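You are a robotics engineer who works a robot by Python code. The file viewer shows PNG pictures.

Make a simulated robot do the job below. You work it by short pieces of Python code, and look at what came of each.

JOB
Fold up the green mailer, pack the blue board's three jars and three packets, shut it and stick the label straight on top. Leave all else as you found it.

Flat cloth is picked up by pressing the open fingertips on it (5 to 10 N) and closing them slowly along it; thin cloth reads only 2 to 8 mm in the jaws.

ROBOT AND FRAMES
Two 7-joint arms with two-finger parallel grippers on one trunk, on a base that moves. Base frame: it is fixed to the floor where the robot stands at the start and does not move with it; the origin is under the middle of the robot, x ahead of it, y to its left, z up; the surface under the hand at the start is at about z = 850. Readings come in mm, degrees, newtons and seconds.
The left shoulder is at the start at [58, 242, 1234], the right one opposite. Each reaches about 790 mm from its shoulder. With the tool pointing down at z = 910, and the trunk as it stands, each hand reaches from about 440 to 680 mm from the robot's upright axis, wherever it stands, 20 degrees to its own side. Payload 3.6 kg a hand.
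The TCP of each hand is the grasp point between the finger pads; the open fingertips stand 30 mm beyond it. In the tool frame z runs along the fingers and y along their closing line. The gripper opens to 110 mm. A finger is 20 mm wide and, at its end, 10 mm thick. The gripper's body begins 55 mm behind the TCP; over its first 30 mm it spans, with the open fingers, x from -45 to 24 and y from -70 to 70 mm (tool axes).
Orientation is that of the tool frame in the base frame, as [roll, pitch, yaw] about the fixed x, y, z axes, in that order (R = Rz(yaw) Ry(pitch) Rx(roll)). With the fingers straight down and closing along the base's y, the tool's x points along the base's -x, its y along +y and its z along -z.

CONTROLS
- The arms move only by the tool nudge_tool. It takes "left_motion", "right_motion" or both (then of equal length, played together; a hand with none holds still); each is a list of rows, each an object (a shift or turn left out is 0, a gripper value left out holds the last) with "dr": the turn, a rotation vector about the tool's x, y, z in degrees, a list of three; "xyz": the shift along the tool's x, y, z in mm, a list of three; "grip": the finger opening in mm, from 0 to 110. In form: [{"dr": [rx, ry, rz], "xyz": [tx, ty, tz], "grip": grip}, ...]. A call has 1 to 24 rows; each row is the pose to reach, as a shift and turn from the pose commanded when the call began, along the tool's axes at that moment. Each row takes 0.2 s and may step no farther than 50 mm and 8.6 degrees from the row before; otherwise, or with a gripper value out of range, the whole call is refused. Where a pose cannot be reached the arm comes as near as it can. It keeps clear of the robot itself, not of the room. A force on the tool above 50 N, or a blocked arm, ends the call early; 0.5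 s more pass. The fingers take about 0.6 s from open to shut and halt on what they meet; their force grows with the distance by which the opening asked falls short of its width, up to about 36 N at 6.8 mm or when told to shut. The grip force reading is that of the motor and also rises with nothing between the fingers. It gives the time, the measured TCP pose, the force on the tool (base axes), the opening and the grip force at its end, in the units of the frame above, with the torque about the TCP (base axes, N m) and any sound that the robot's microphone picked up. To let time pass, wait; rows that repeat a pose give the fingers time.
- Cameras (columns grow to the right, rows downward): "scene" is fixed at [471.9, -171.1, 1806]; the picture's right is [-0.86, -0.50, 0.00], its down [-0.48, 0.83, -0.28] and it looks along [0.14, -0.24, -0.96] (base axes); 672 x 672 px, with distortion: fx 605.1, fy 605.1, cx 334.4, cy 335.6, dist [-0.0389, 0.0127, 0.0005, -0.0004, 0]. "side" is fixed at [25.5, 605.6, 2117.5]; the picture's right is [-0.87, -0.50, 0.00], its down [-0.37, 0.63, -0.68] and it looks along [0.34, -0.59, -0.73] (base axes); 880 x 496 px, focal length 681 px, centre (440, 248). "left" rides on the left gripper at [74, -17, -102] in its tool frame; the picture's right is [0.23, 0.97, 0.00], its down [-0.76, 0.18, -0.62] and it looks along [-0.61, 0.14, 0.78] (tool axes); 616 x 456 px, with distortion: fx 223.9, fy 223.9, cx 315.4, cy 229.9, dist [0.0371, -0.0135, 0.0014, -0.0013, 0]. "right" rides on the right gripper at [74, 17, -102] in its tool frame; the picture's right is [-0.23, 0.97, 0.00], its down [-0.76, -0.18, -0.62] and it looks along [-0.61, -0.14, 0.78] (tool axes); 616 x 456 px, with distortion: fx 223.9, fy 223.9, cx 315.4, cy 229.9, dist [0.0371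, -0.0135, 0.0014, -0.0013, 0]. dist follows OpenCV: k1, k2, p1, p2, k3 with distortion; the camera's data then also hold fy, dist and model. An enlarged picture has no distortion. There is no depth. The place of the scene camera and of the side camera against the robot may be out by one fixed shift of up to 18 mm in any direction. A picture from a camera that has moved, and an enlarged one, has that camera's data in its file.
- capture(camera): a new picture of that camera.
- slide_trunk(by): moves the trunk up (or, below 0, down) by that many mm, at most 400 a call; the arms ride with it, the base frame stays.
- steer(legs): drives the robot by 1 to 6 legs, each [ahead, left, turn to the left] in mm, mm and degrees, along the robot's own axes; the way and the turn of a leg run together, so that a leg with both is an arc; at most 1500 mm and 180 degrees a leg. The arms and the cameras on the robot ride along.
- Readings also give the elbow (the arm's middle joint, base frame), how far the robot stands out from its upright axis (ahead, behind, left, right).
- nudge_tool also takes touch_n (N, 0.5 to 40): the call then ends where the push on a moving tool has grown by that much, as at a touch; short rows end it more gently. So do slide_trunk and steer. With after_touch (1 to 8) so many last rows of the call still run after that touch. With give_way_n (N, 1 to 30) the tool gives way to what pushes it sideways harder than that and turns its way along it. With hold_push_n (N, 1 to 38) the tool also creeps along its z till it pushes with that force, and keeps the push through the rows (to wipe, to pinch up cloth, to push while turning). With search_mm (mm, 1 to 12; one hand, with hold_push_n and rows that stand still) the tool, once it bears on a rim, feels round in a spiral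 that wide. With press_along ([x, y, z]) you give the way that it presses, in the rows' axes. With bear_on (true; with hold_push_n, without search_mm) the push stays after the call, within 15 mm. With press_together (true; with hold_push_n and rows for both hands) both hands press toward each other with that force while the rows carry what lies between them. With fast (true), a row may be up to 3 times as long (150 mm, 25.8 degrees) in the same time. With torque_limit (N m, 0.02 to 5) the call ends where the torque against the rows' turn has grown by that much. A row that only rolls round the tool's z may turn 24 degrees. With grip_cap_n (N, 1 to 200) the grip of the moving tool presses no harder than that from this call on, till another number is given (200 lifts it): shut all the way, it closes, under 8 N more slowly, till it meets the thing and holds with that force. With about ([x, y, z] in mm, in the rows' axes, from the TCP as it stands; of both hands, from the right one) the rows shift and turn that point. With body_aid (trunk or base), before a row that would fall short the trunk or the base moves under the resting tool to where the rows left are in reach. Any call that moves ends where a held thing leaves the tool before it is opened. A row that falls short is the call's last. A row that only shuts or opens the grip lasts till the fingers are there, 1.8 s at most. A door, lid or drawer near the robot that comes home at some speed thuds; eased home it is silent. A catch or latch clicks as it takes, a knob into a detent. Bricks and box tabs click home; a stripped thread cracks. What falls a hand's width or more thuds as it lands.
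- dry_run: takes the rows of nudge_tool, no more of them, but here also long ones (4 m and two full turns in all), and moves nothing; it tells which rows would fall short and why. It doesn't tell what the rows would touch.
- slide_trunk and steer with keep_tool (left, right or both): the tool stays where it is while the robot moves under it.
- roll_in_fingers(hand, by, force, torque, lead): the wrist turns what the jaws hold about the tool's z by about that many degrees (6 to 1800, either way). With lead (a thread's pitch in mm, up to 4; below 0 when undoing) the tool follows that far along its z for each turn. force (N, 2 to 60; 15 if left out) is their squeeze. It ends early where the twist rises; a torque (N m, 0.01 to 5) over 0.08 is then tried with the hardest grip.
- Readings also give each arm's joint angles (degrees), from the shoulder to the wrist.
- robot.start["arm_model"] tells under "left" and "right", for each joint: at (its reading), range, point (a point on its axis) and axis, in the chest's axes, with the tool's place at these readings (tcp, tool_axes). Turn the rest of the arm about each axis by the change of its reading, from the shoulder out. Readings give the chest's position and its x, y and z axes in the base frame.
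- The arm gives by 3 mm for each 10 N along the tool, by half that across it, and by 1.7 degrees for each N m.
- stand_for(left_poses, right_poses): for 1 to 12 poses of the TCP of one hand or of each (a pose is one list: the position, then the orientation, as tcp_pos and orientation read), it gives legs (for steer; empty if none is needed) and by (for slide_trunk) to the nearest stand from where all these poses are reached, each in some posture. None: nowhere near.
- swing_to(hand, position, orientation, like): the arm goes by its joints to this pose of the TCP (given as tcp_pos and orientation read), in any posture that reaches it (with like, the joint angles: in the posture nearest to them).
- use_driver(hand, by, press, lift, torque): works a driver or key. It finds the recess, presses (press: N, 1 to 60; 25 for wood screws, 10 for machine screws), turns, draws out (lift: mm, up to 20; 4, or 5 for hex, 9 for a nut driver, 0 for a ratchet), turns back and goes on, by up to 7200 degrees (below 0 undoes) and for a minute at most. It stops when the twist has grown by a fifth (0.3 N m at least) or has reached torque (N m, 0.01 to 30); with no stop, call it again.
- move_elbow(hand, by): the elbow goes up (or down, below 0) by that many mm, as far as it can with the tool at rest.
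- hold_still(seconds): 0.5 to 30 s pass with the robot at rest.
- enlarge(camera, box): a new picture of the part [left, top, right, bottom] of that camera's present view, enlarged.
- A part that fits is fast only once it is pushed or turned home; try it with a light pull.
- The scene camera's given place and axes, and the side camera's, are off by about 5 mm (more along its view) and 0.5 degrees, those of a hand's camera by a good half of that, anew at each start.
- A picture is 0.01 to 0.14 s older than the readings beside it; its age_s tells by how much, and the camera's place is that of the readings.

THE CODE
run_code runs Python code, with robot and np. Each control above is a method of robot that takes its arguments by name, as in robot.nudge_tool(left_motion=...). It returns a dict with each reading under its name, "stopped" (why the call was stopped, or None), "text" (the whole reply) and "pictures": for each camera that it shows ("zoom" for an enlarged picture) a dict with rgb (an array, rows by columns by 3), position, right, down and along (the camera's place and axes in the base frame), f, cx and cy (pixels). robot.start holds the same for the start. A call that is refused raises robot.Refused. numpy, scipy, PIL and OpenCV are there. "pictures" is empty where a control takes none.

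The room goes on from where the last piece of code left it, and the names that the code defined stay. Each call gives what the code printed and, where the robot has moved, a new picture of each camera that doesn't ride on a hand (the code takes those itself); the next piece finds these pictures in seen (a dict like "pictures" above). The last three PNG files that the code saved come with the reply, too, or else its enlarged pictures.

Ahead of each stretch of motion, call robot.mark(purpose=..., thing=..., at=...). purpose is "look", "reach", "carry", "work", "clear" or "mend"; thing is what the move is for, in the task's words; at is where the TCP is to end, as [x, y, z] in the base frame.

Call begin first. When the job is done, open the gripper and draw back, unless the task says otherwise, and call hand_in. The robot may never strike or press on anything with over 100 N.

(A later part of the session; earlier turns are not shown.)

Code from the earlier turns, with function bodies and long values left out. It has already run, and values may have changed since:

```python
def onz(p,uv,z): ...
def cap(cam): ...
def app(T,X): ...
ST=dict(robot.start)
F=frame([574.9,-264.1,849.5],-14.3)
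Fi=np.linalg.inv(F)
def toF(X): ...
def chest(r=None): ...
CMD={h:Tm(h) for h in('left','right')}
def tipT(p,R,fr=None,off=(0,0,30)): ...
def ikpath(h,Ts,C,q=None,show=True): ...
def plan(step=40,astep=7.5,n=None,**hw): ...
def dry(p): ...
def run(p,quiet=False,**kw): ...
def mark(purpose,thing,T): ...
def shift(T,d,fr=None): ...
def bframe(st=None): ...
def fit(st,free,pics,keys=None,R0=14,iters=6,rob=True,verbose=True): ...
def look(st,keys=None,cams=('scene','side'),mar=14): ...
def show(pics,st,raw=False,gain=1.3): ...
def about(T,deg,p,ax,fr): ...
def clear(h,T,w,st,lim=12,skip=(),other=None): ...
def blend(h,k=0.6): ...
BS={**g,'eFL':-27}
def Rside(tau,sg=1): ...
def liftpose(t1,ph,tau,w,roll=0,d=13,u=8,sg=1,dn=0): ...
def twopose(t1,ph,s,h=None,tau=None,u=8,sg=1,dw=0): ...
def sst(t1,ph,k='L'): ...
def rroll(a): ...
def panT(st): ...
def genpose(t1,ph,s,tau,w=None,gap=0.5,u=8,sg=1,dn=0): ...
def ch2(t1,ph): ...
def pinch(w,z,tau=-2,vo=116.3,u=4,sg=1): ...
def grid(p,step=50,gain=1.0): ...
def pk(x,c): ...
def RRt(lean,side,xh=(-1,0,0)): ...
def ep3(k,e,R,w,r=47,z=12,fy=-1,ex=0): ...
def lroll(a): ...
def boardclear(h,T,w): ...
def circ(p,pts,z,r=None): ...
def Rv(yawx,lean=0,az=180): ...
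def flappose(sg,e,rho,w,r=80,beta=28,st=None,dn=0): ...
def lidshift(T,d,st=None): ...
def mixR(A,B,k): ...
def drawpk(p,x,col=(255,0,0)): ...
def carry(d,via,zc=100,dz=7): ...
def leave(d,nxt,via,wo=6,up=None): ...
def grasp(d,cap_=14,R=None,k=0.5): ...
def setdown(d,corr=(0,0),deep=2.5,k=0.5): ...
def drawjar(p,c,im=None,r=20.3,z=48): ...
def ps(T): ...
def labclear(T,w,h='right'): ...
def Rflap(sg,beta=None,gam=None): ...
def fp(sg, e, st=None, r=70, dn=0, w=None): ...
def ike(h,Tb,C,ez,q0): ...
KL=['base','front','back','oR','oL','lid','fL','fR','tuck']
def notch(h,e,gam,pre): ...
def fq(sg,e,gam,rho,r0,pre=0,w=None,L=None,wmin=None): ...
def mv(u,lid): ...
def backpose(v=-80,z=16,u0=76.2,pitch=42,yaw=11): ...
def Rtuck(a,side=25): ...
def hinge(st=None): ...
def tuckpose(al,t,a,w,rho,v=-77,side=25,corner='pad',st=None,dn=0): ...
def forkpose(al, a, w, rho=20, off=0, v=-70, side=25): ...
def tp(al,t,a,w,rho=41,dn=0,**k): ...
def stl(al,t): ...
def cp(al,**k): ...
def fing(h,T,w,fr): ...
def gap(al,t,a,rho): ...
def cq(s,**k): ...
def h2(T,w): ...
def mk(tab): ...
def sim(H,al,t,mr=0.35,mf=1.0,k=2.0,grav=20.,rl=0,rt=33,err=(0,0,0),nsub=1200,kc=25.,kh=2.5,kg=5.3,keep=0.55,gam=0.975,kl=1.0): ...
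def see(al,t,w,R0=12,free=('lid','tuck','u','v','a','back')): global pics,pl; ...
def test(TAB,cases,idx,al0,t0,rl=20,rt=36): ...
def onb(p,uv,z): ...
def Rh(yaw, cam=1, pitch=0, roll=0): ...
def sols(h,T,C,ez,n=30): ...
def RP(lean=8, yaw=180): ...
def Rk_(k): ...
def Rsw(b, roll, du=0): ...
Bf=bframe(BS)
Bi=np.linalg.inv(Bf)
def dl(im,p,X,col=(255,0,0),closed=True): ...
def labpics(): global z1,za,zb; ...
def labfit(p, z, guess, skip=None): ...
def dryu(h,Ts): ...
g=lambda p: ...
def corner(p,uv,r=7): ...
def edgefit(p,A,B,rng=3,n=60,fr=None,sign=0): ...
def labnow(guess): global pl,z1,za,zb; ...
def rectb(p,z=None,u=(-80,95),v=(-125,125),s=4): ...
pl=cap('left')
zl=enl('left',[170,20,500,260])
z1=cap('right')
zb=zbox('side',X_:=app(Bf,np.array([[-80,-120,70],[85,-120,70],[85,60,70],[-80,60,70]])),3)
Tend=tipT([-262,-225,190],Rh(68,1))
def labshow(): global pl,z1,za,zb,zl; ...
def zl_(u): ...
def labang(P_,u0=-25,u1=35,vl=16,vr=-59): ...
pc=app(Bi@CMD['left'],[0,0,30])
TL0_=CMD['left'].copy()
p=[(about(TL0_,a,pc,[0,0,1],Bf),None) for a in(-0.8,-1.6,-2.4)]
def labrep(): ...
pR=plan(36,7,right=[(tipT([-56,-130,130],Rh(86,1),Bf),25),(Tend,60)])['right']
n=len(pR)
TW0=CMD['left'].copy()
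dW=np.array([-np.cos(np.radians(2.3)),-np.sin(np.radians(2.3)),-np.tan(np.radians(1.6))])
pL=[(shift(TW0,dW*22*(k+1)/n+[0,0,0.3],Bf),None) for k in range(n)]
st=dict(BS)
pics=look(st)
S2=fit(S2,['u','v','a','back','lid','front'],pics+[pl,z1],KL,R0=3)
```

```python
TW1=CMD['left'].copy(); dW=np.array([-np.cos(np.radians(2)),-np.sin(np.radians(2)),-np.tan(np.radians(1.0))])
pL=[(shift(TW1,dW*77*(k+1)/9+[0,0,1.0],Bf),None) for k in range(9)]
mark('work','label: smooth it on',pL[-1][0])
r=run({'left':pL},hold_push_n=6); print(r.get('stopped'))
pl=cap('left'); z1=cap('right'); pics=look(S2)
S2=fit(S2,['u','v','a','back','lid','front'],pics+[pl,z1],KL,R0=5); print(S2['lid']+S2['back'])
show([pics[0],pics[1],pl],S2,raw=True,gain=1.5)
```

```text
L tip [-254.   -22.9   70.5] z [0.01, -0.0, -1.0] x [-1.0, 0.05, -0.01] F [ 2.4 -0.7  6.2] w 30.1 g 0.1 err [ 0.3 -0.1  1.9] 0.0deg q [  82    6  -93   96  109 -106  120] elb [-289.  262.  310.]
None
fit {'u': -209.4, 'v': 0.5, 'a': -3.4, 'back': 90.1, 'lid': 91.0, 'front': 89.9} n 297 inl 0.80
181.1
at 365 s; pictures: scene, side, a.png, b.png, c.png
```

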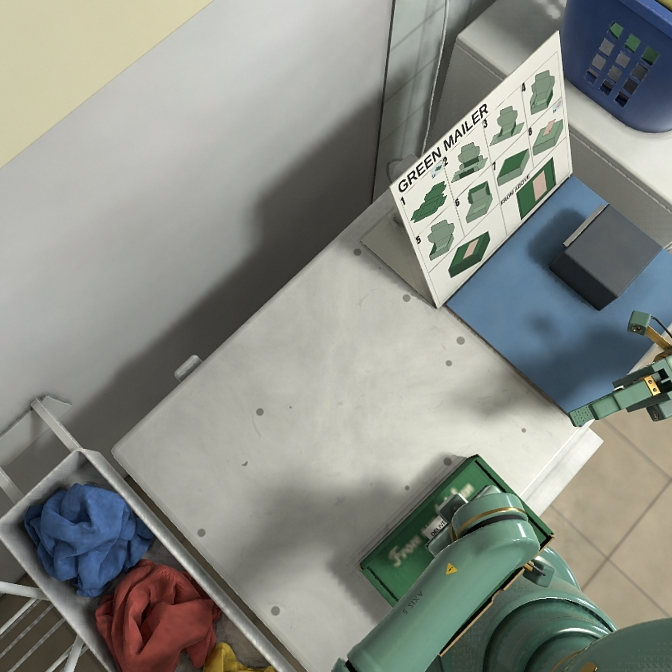

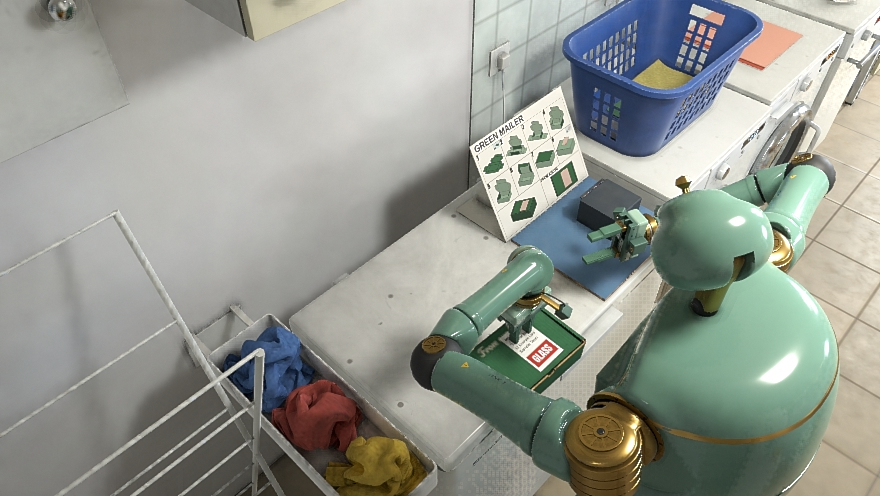

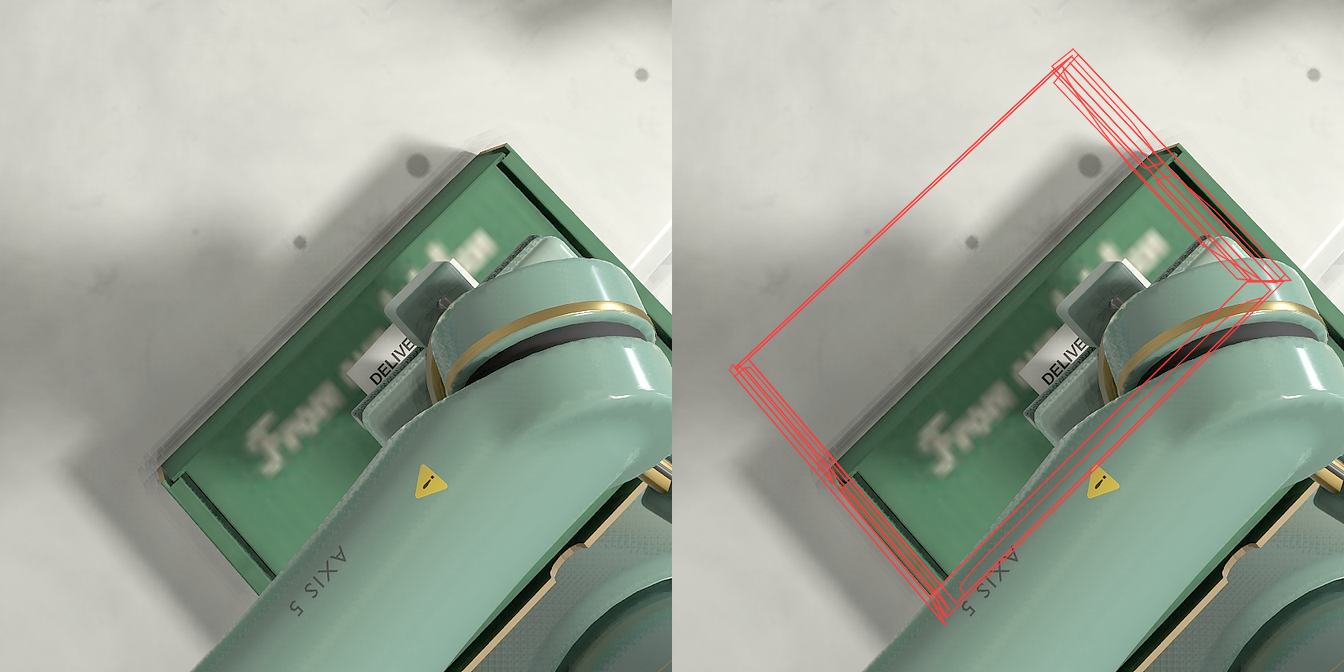

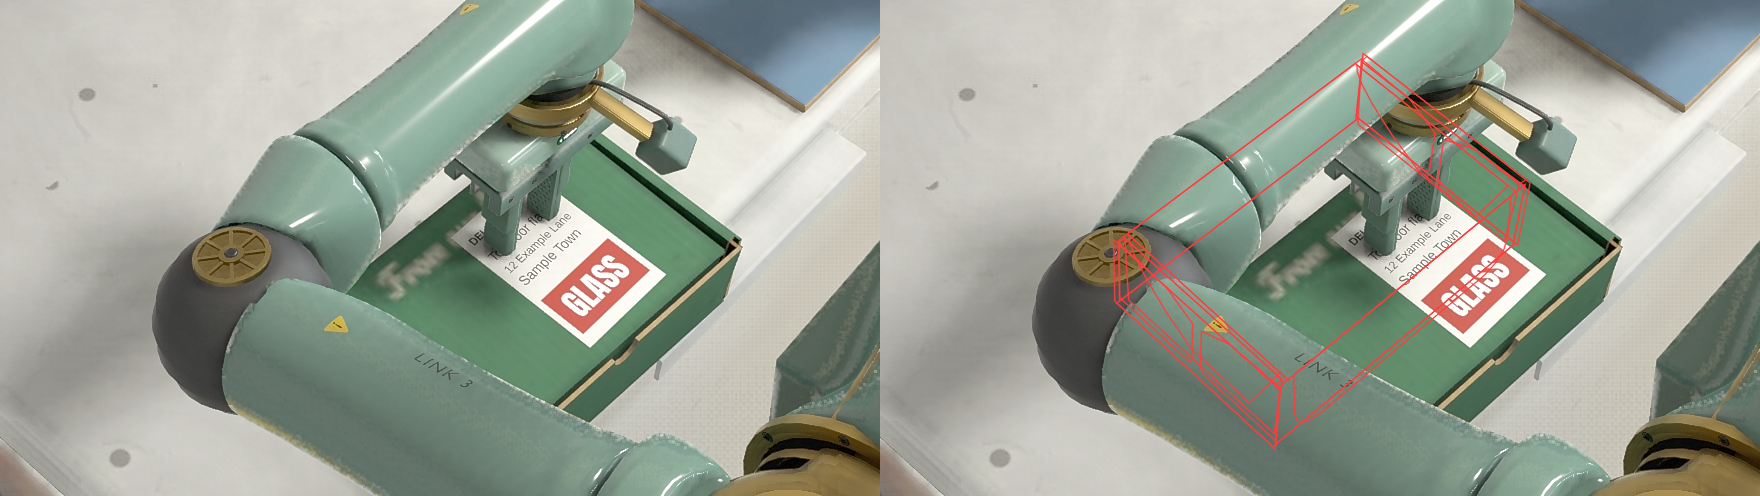

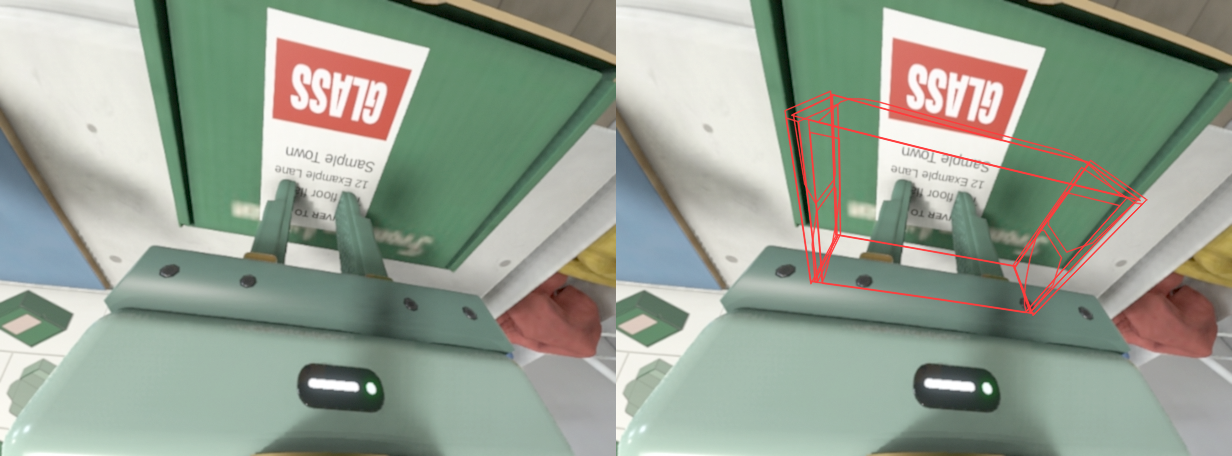

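```python
st=dict(S2); st.update(u=-281,v=-3,a=-1,back=91,lid=90,front=86); pics=look(st)
S3=fit(st,['u','v','a'],pics+[pl,z1],KL,R0=12); S3=fit(S3,['u','v','a','back','lid','front','pitch'],pics+[pl,z1],KL,R0=4); print(S3['lid']+S3['back'])
show([pics[0],pics[1],z1],S3,raw=True,gain=1.5)
```

```text
fit {'u': -277.9, 'v': -1.5, 'a': -2.7} n 514 inl 0.86
fit {'u': -276.8, 'v': -1.4, 'a': -2.7, 'back': 91.4, 'lid': 90.7, 'front': 86.0, 'pitch': -0.9} n 519 inl 0.91
182.10000000000002
at 365 s; pictures: a.png, b.png, c.png
```

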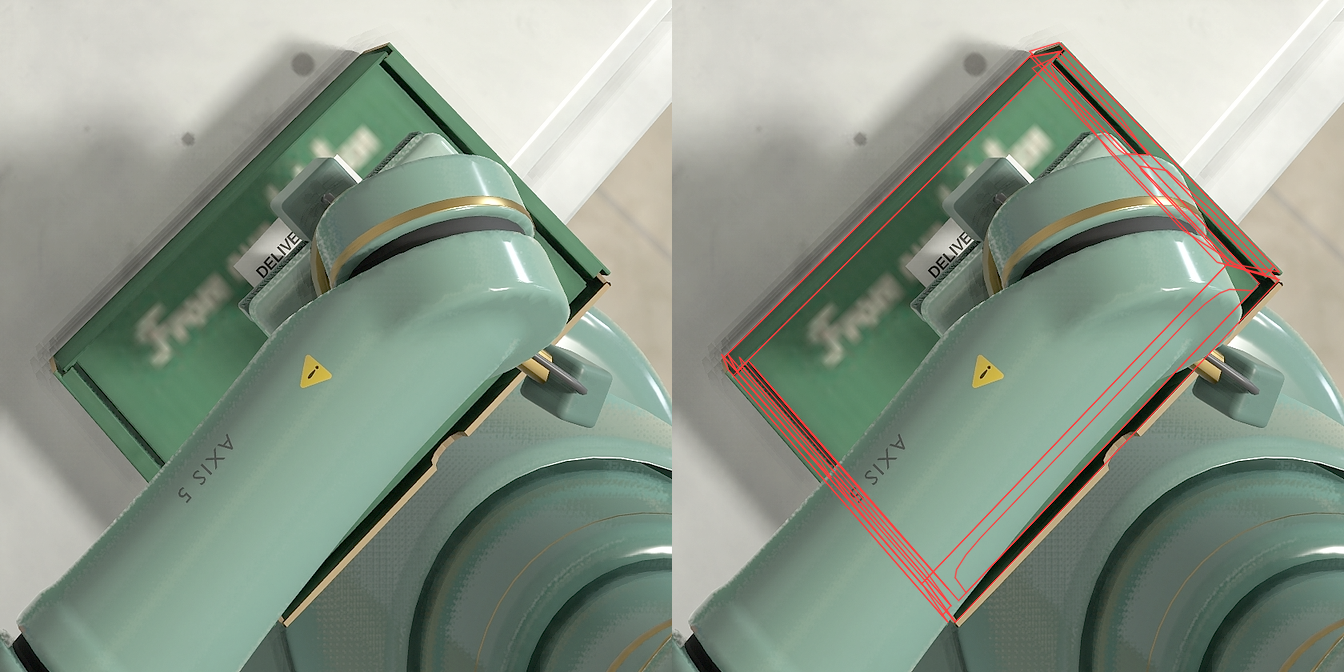

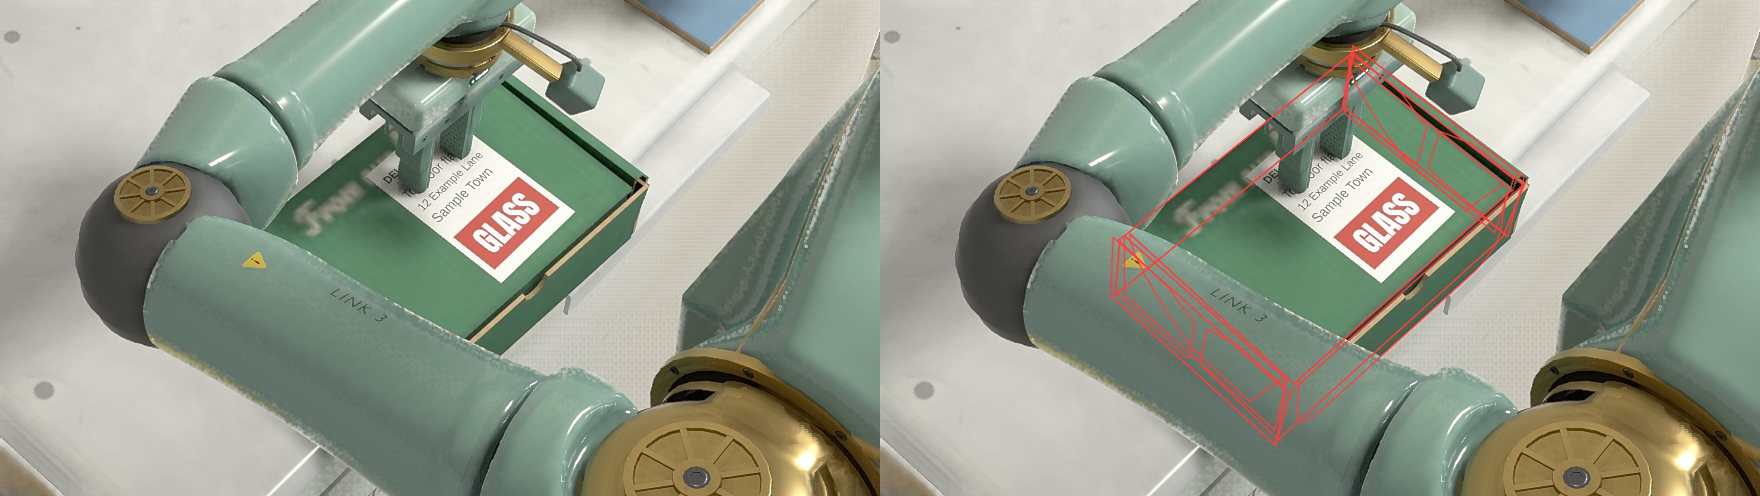

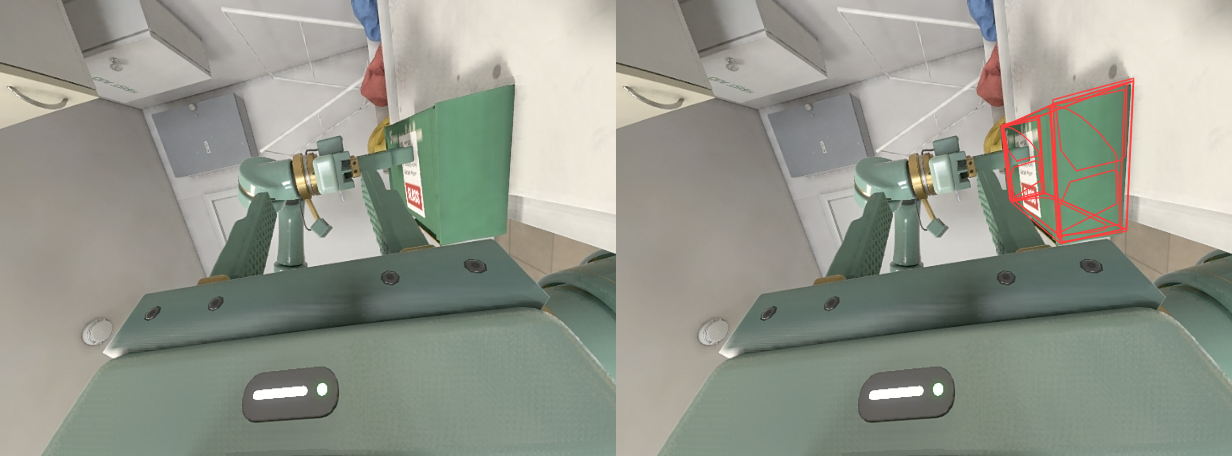

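```python
TW2=CMD['left'].copy()
pL=[(shift(TW2,[40*(k+1)/5,0.4*(k+1),-0.3]),None) for k in range(5)]
mark('mend','mailer: slide it back from the edge',shift(TW2,[95,4,0]))
r=run({'left':pL},hold_push_n=8); print(r.get('stopped'))
pl=cap('left'); z1=cap('right'); st=dict(S3); st.update(u=-246,pitch=0,back=86,lid=95.5,front=88); pics=look(st,mar=30)
S3=fit(st,['u','v','a'],pics+[pl,z1],KL,R0=14); S3=fit(S3,['u','v','a','back','lid','front'],pics+[pl,z1],KL,R0=4); print(S3['lid']+S3['back'])
show([pics[0],pics[1],pl],S3,raw=True,gain=1.5)
```

```text
L tip [-218.   -22.4   70.4] z [-0.0, 0.0, -1.0] x [-1.0, 0.05, 0.0] F [-4.7  0.9  8.1] w 30.1 g 0.1 err [-0.7  0.1  2.4] 0.0deg q [  82    5  -91   87  110 -106  112] elb [-289.  253.  310.]
None
fit {'u': -250.1, 'v': -0.4, 'a': -2.2} n 476 inl 0.75
fit {'u': -254.2, 'v': -0.4, 'a': -1.7, 'back': 82.2, 'lid': 99.5, 'front': 87.9} n 478 inl 0.87
181.7
at 367 s; pictures: scene, side, a.png, b.png, c.png
```

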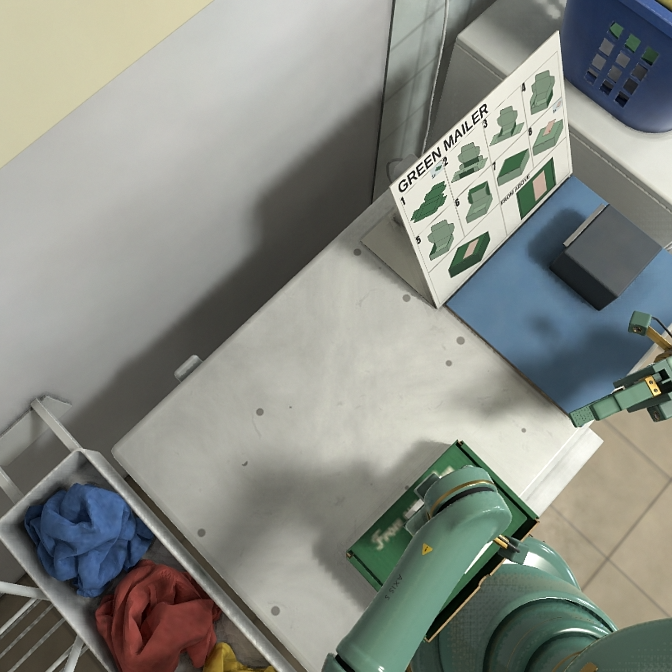

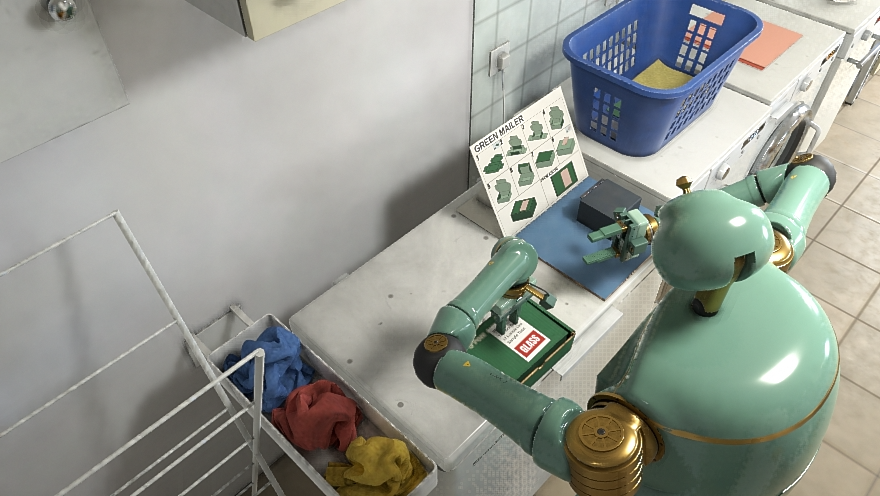

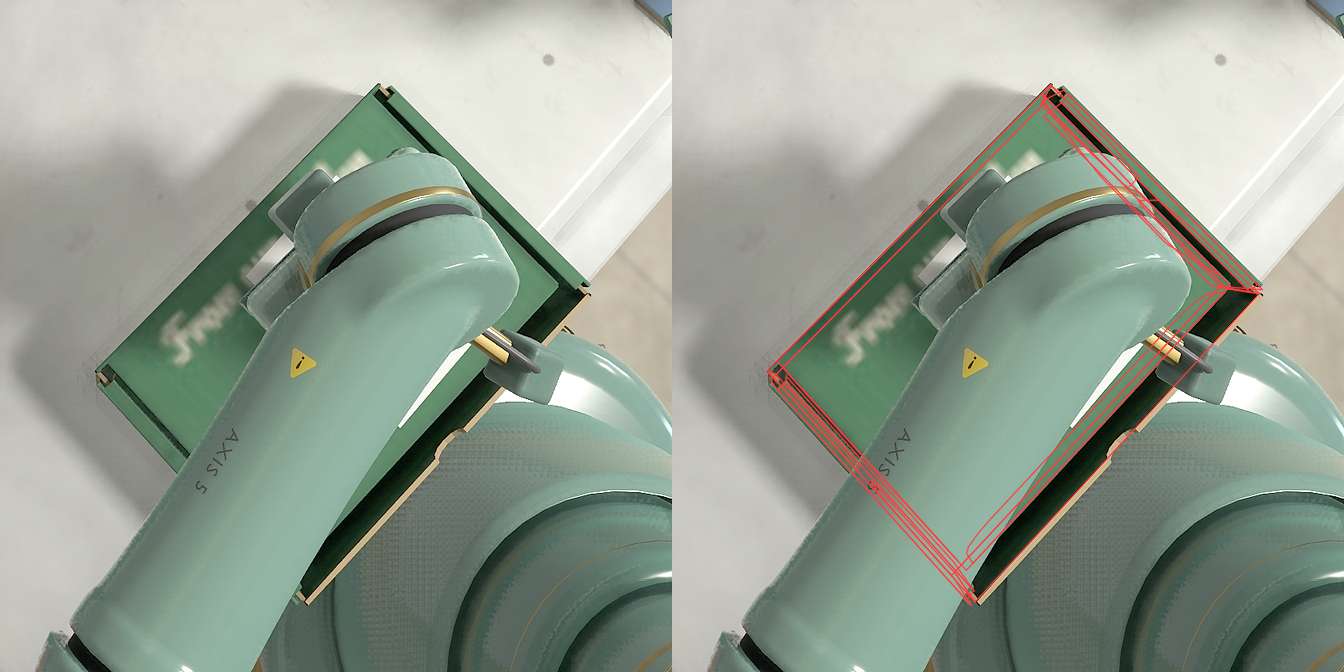

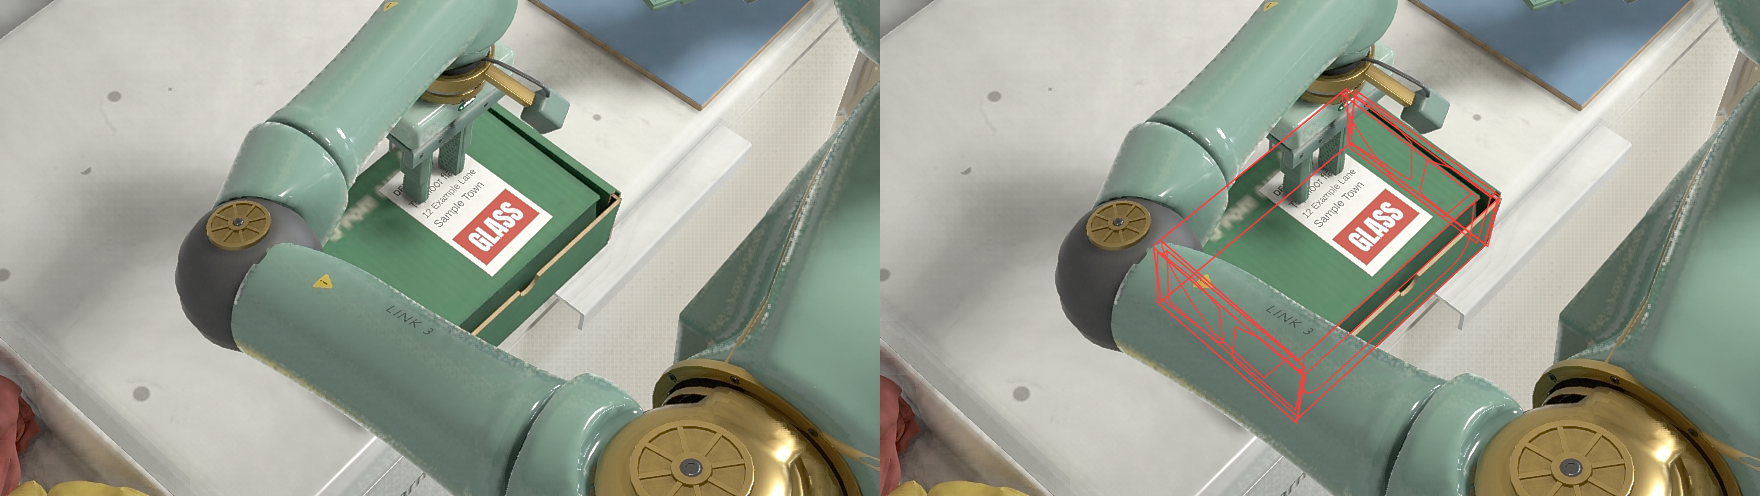

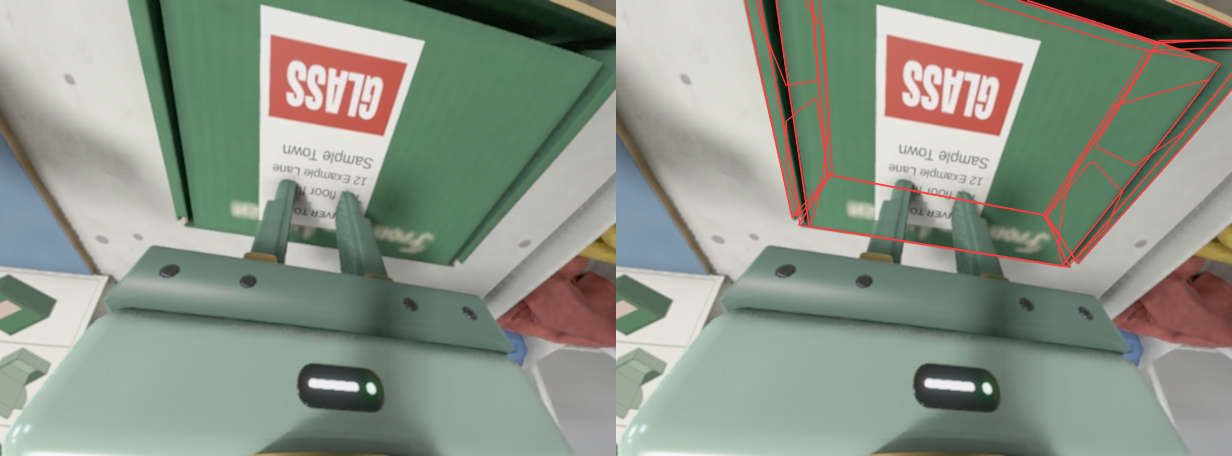

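```python
TW3=CMD['left'].copy()
pL=[(shift(TW3,[d,0.02*d,0.2]),None) for d in(8,18,29,40,51,60,66,68,64,59,55)]
mark('mend','mailer: slide it back from the edge',pL[-1][0])
r=run({'left':pL},hold_push_n=7); print(r.get('stopped'))
pl=cap('left'); z1=cap('right'); st=dict(S3); st.update(u=-188,back=89,lid=92.5,front=87); pics=look(st,mar=25)
S3=fit(st,['u','v','a'],pics+[pl,z1],KL,R0=10); S3=fit(S3,['u','v','a','back','lid','front'],pics+[pl,z1],KL,R0=4); print(S3['lid']+S3['back'])
show([pics[0],pics[1],pl],S3,raw=True,gain=1.5)
```

```text
L tip [-160.8  -19.5   70.6] z [0.01, -0.0, -1.0] x [-1.0, 0.05, -0.01] F [ 3.1 -1.   7.4] w 30.1 g 0.1 err [ 0.5 -0.1  2.2] 0.0deg q [  82    1  -88   72  109 -106  100] elb [-292.  240.  311.]
None
fit {'u': -189.0, 'v': 1.4, 'a': -2.4} n 517 inl 0.77
fit {'u': -189.8, 'v': 1.7, 'a': -2.4, 'back': 87.1, 'lid': 92.9, 'front': 86.3} n 542 inl 0.89
180.0
at 369 s; pictures: scene, side, a.png, b.png, c.png
```

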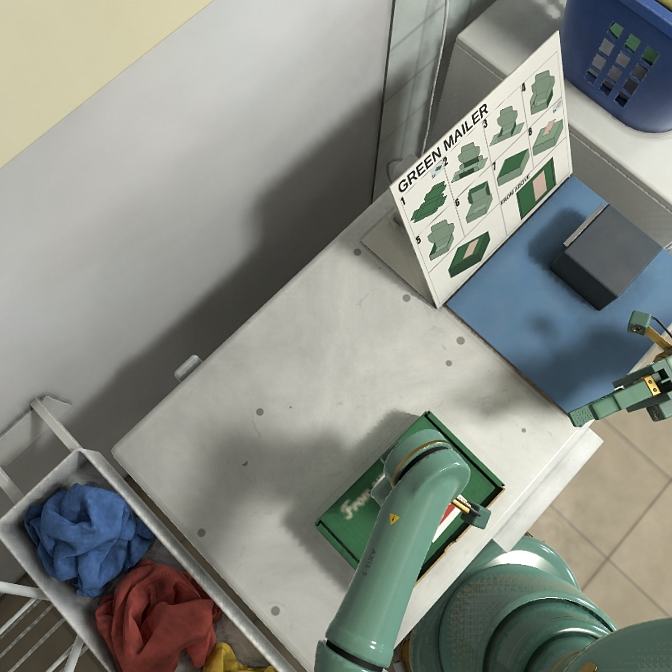

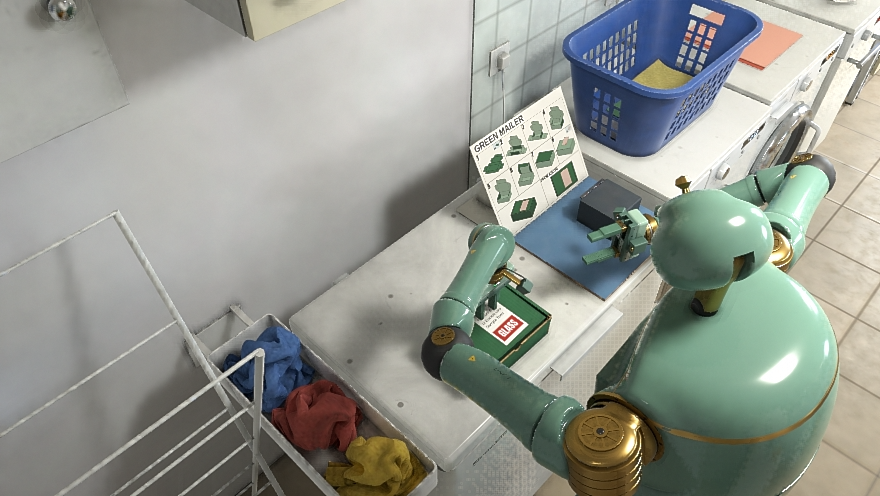

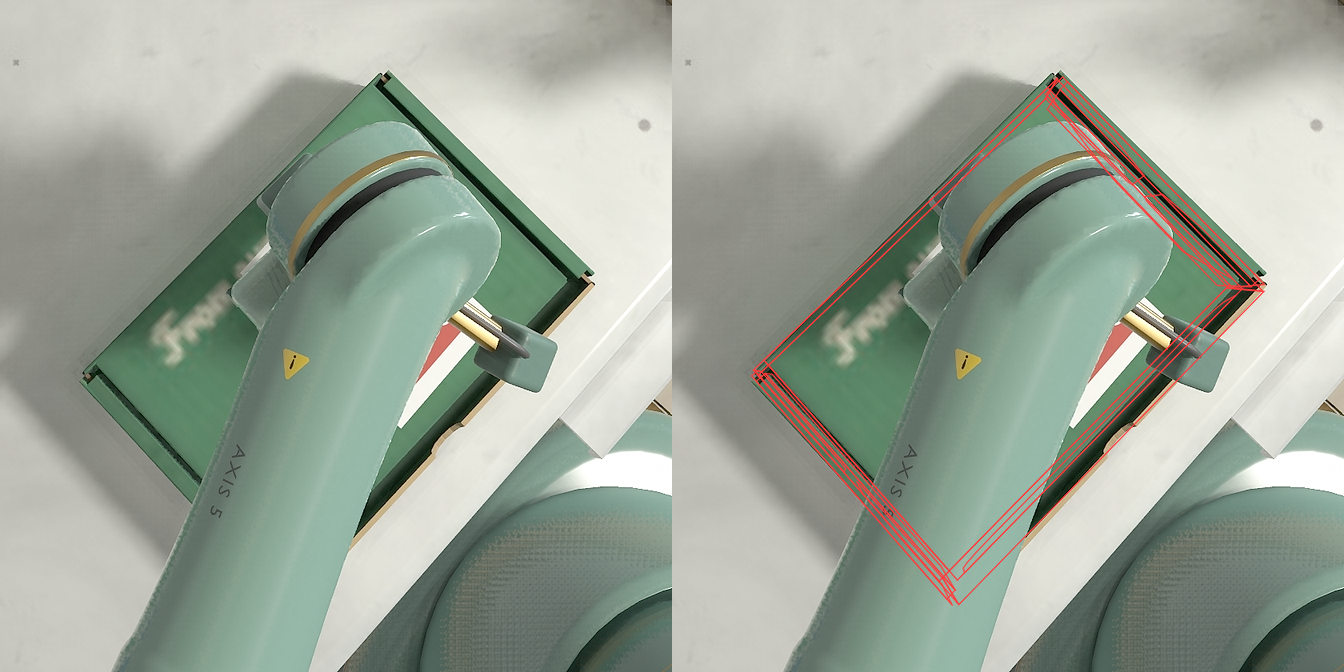

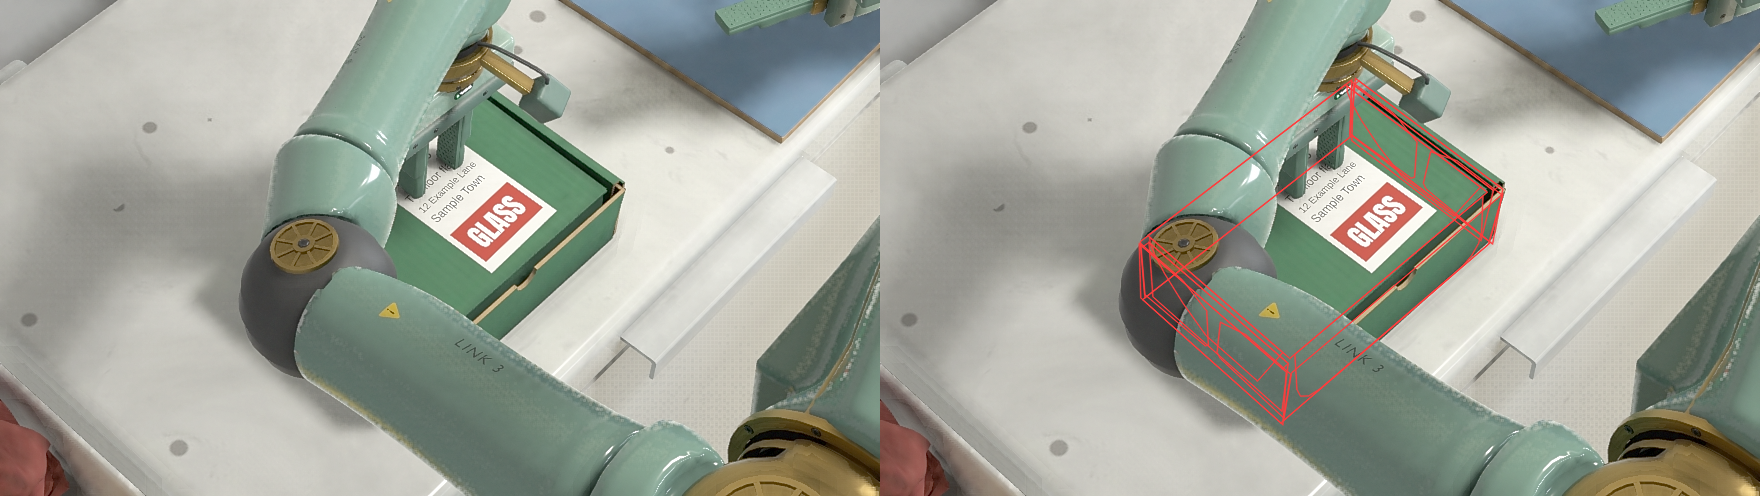

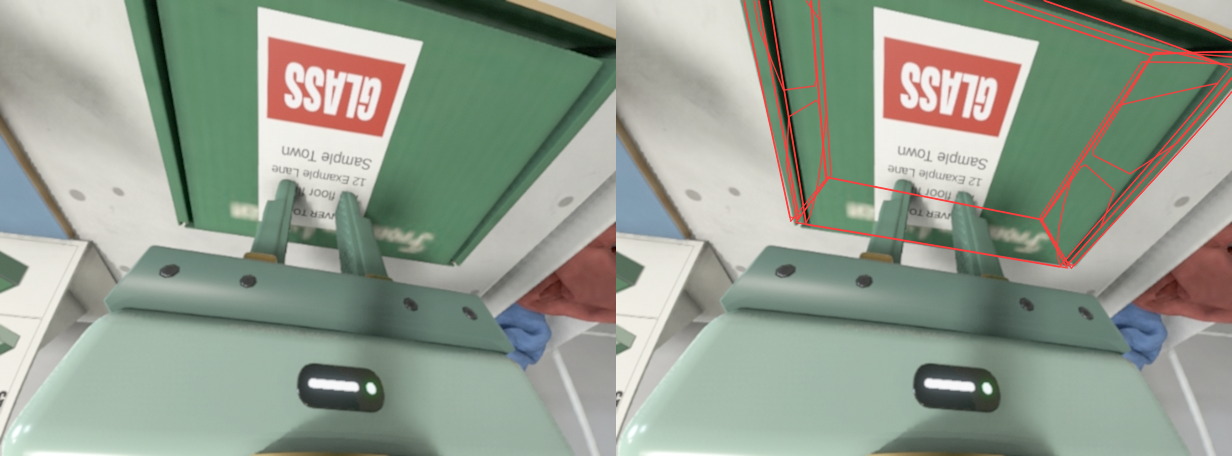

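```python
nl=toF(onz(pl,corner(pl,(421,41),3),F[2,3]+67.5)); nr=toF(onz(pl,corner(pl,(258,8),3),F[2,3]+67.5)); print(nl,nr)
TW4=CMD['left'].copy(); tip=app(Fi@TW4,[0,0,30]); mid=(nl+nr)/2; D=mid[0]+11-tip[0]; dv=mid[1]-tip[1]; print(D,dv)
assert -85<D<-62 and abs(dv)<6
pL=[]; prev=np.zeros(3)
for k in range(1,5):
    d=np.array([D*k/4,dv*k/4,D*k/4*np.tan(np.radians(1.5))])
    pL+=[(shift(TW4,prev+[0,0,8]),None),(shift(TW4,d+[0,0,8]),None),(shift(TW4,d+[0,0,3]),None),(shift(TW4,d),None),(shift(TW4,d),None)]; prev=d
mark('work','label: press it on along its length',pL[-1][0])
r=run({'left':pL}); print(r.get('stopped'))
pl=cap('left'); z1=cap('right'); pics=look(S3,mar=20)
S3=fit(S3,['u','v','a','back','lid','front'],pics+[pl,z1],KL,R0=5); print(S3['lid']+S3['back'])
show([pics[0],pics[1],pl],S3,raw=True,gain=1.5)
```

```text
[-245.7   15.3   67.5] [-243.7  -59.3   67.5]
-72.4413470306045 -2.626972866149398
L tip [-233.   -22.7   68.4] z [0.0, 0.0, -1.0] x [-1.0, 0.05, 0.0] F [-0.9  0.1  0.8] w 30.1 g 0.1 err [ 0.9 -0.8  1.9] 0.5deg q [  83    5  -93   91  110 -104  114] elb [-289.  261.  314.]
None
fit {'u': -190.6, 'v': 2.6, 'a': -1.6, 'back': 87.0, 'lid': 93.1, 'front': 86.4} n 714 inl 0.79
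180.1
at 373 s; pictures: scene, side, a.png, b.png, c.png
```

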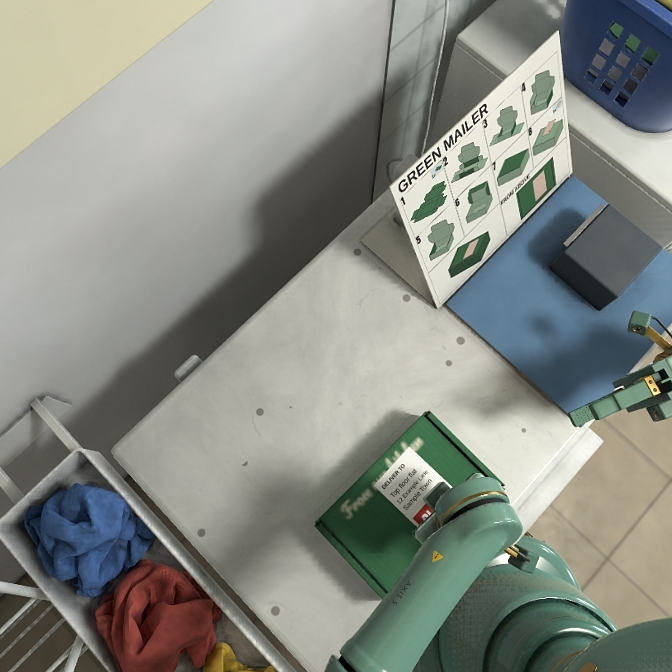

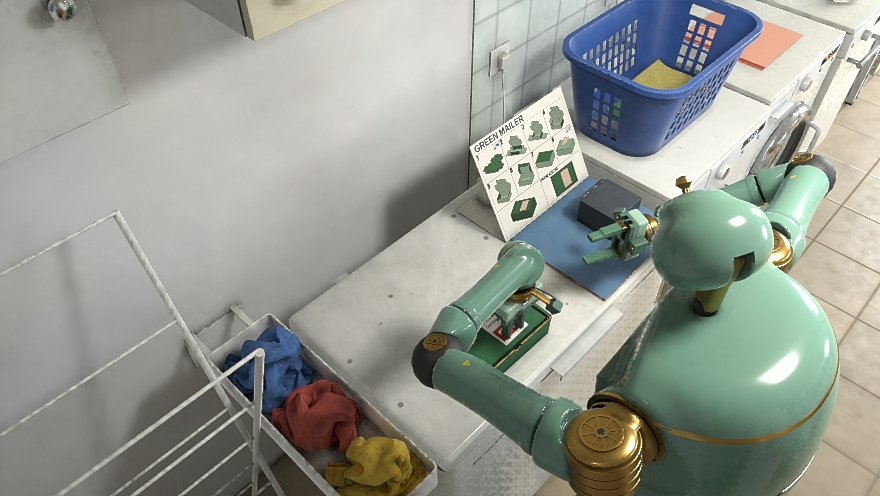

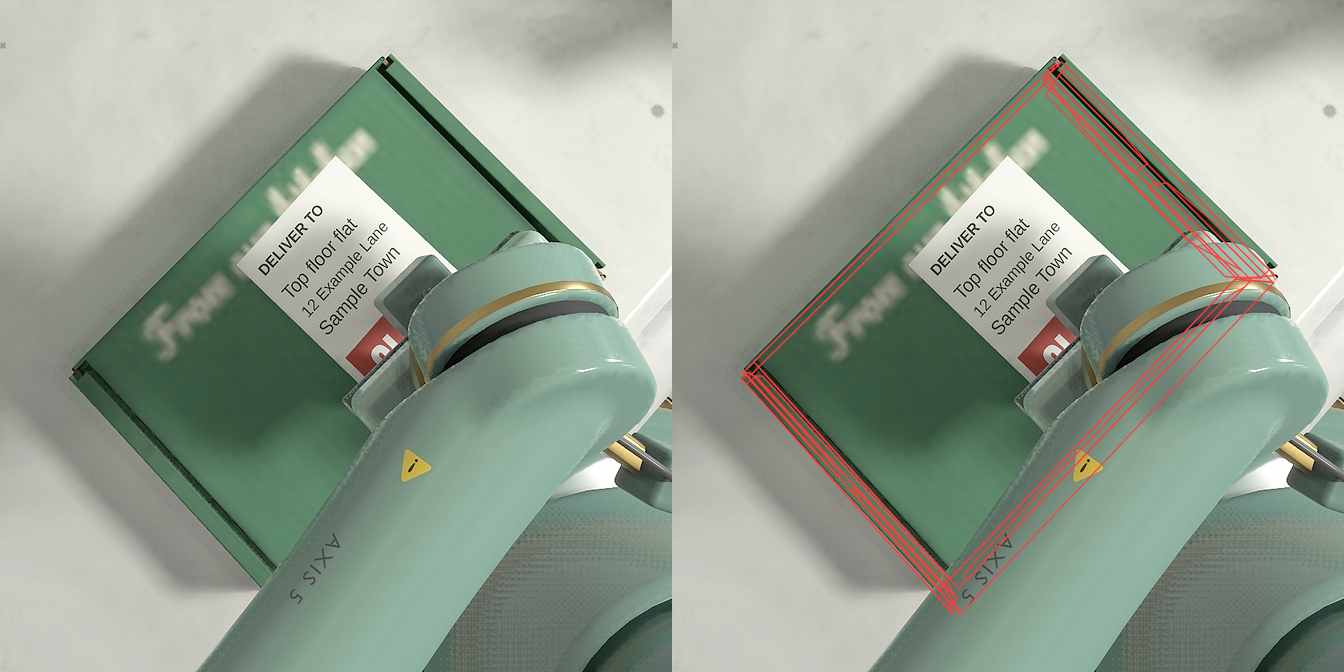

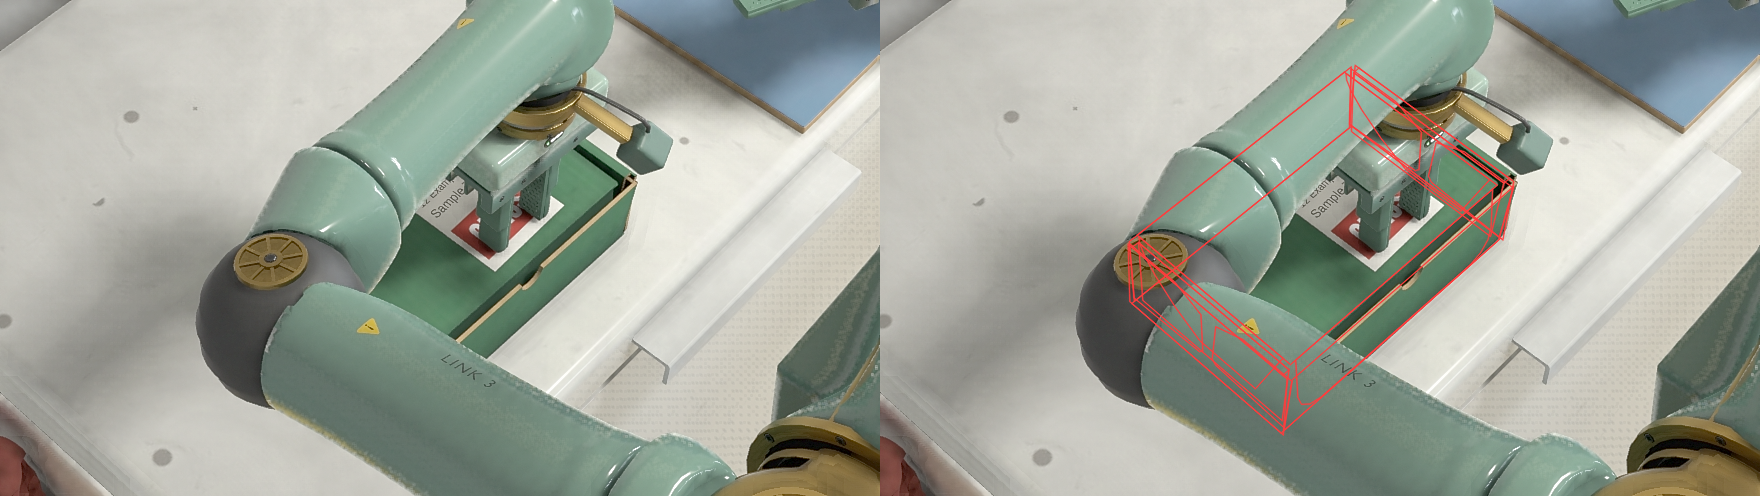

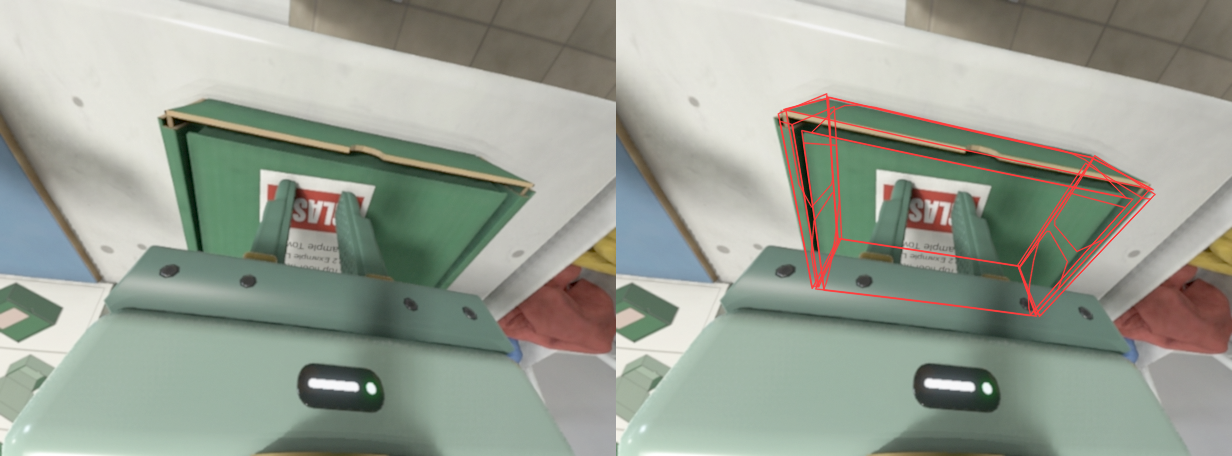

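```python
S3=fit(S3,['u','v','a','back','lid','front'],pics,KL,R0=4); BS.update({k:S3[k] for k in ['u','v','a','back','lid','front']}); Bf=bframe(BS); Bi=np.linalg.inv(Bf)
blend('right',0.5); blend('left',0.5)
Tst=tipT([-90,-43,78],Rh(88,1),Bf)
wr=[tipT([-96,-150,125],Rh(82,1),Bf),tipT([-95,-85,84],Rh(87,1),Bf),Tst]
tl=app(Fi@CMD['left'],[0,0,30]); TW5=CMD['left'].copy()
wl=[shift(TW5,[3,0,12]),shift(TW5,[58,1,14]),shift(TW5,[66,1.5,5])]
p=plan(30,7,left=wl,right=wr); dry(p)
for (Tl,gl),(Tr,gr) in zip(p['left'],p['right']): print(app(Bi@Tr,[0,0,30]).round(),app(Bi@Tl,[0,0,30]).round(),clear('right',Tr,60,BS,lim=10,other=(Tl,30)),labclear(Tr,60))
print(clear('right',Tst,60,BS,lim=10,other=(TW5,30))); ikpath('right',wr,chest());
```

```text
fit {'u': -191.0, 'v': 3.0, 'a': -1.2, 'back': 84.6, 'lid': 98.4, 'front': 88.0} n 254 inl 0.81
dry(8 rows): every row is in reach
[ -77. -209.  172.] [-40. -26.  79.] [] label 109.2 disp 84.0 card 244
[ -87. -188.  154.] [-35. -26.  80.] [] label 125.8 disp 97.1 card 234
[ -93. -166.  137.] [-26. -26.  81.] [] label 126.2 disp 94.2 card 223
[ -96. -144.  121.] [-14. -25.  81.] [] label 126.8 disp 93.3 card 211
[ -96. -121.  103.] [ -2. -25.  81.] [] label 133.5 disp 99.4 card 201
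[-96. -97.  88.] [  9. -24.  81.] ['f+/front 9', 'body/low 23'] label 144.1 disp 110.7 card 192
[-94. -71.  81.] [ 18. -24.  81.] ['f+/front 8', 'f+/eFR 10', 'f+/oR 10', 'body/low 16', 'wrist/low 21'] label 160.6 disp 127.7 card 190
[-90. -43.  78.] [ 24. -23.  72.] ['f+/front 4', 'f+/eFR 5', 'f+/oR 4', 'body/low 13', 'wrist/low 18'] label 180.7 disp 149.6 card 193
['f+/front 4', 'f+/eFR 5', 'f+/oR 4', 'body/low 13', 'wrist/low 18', 'other 28']
   right e=0.0 [  80   71 -126  112 -138  -56  127] elbow [-452. -516.  335.] d=384
   right e=0.2 [  73   57 -123  105 -134  -54  121] elbow [-397. -473.  296.] d=412
   right e=0.0 [  71   50 -121  103 -131  -50  118] elbow [-375. -448.  281.] d=418
at 373 s; pictures: scene, side
```

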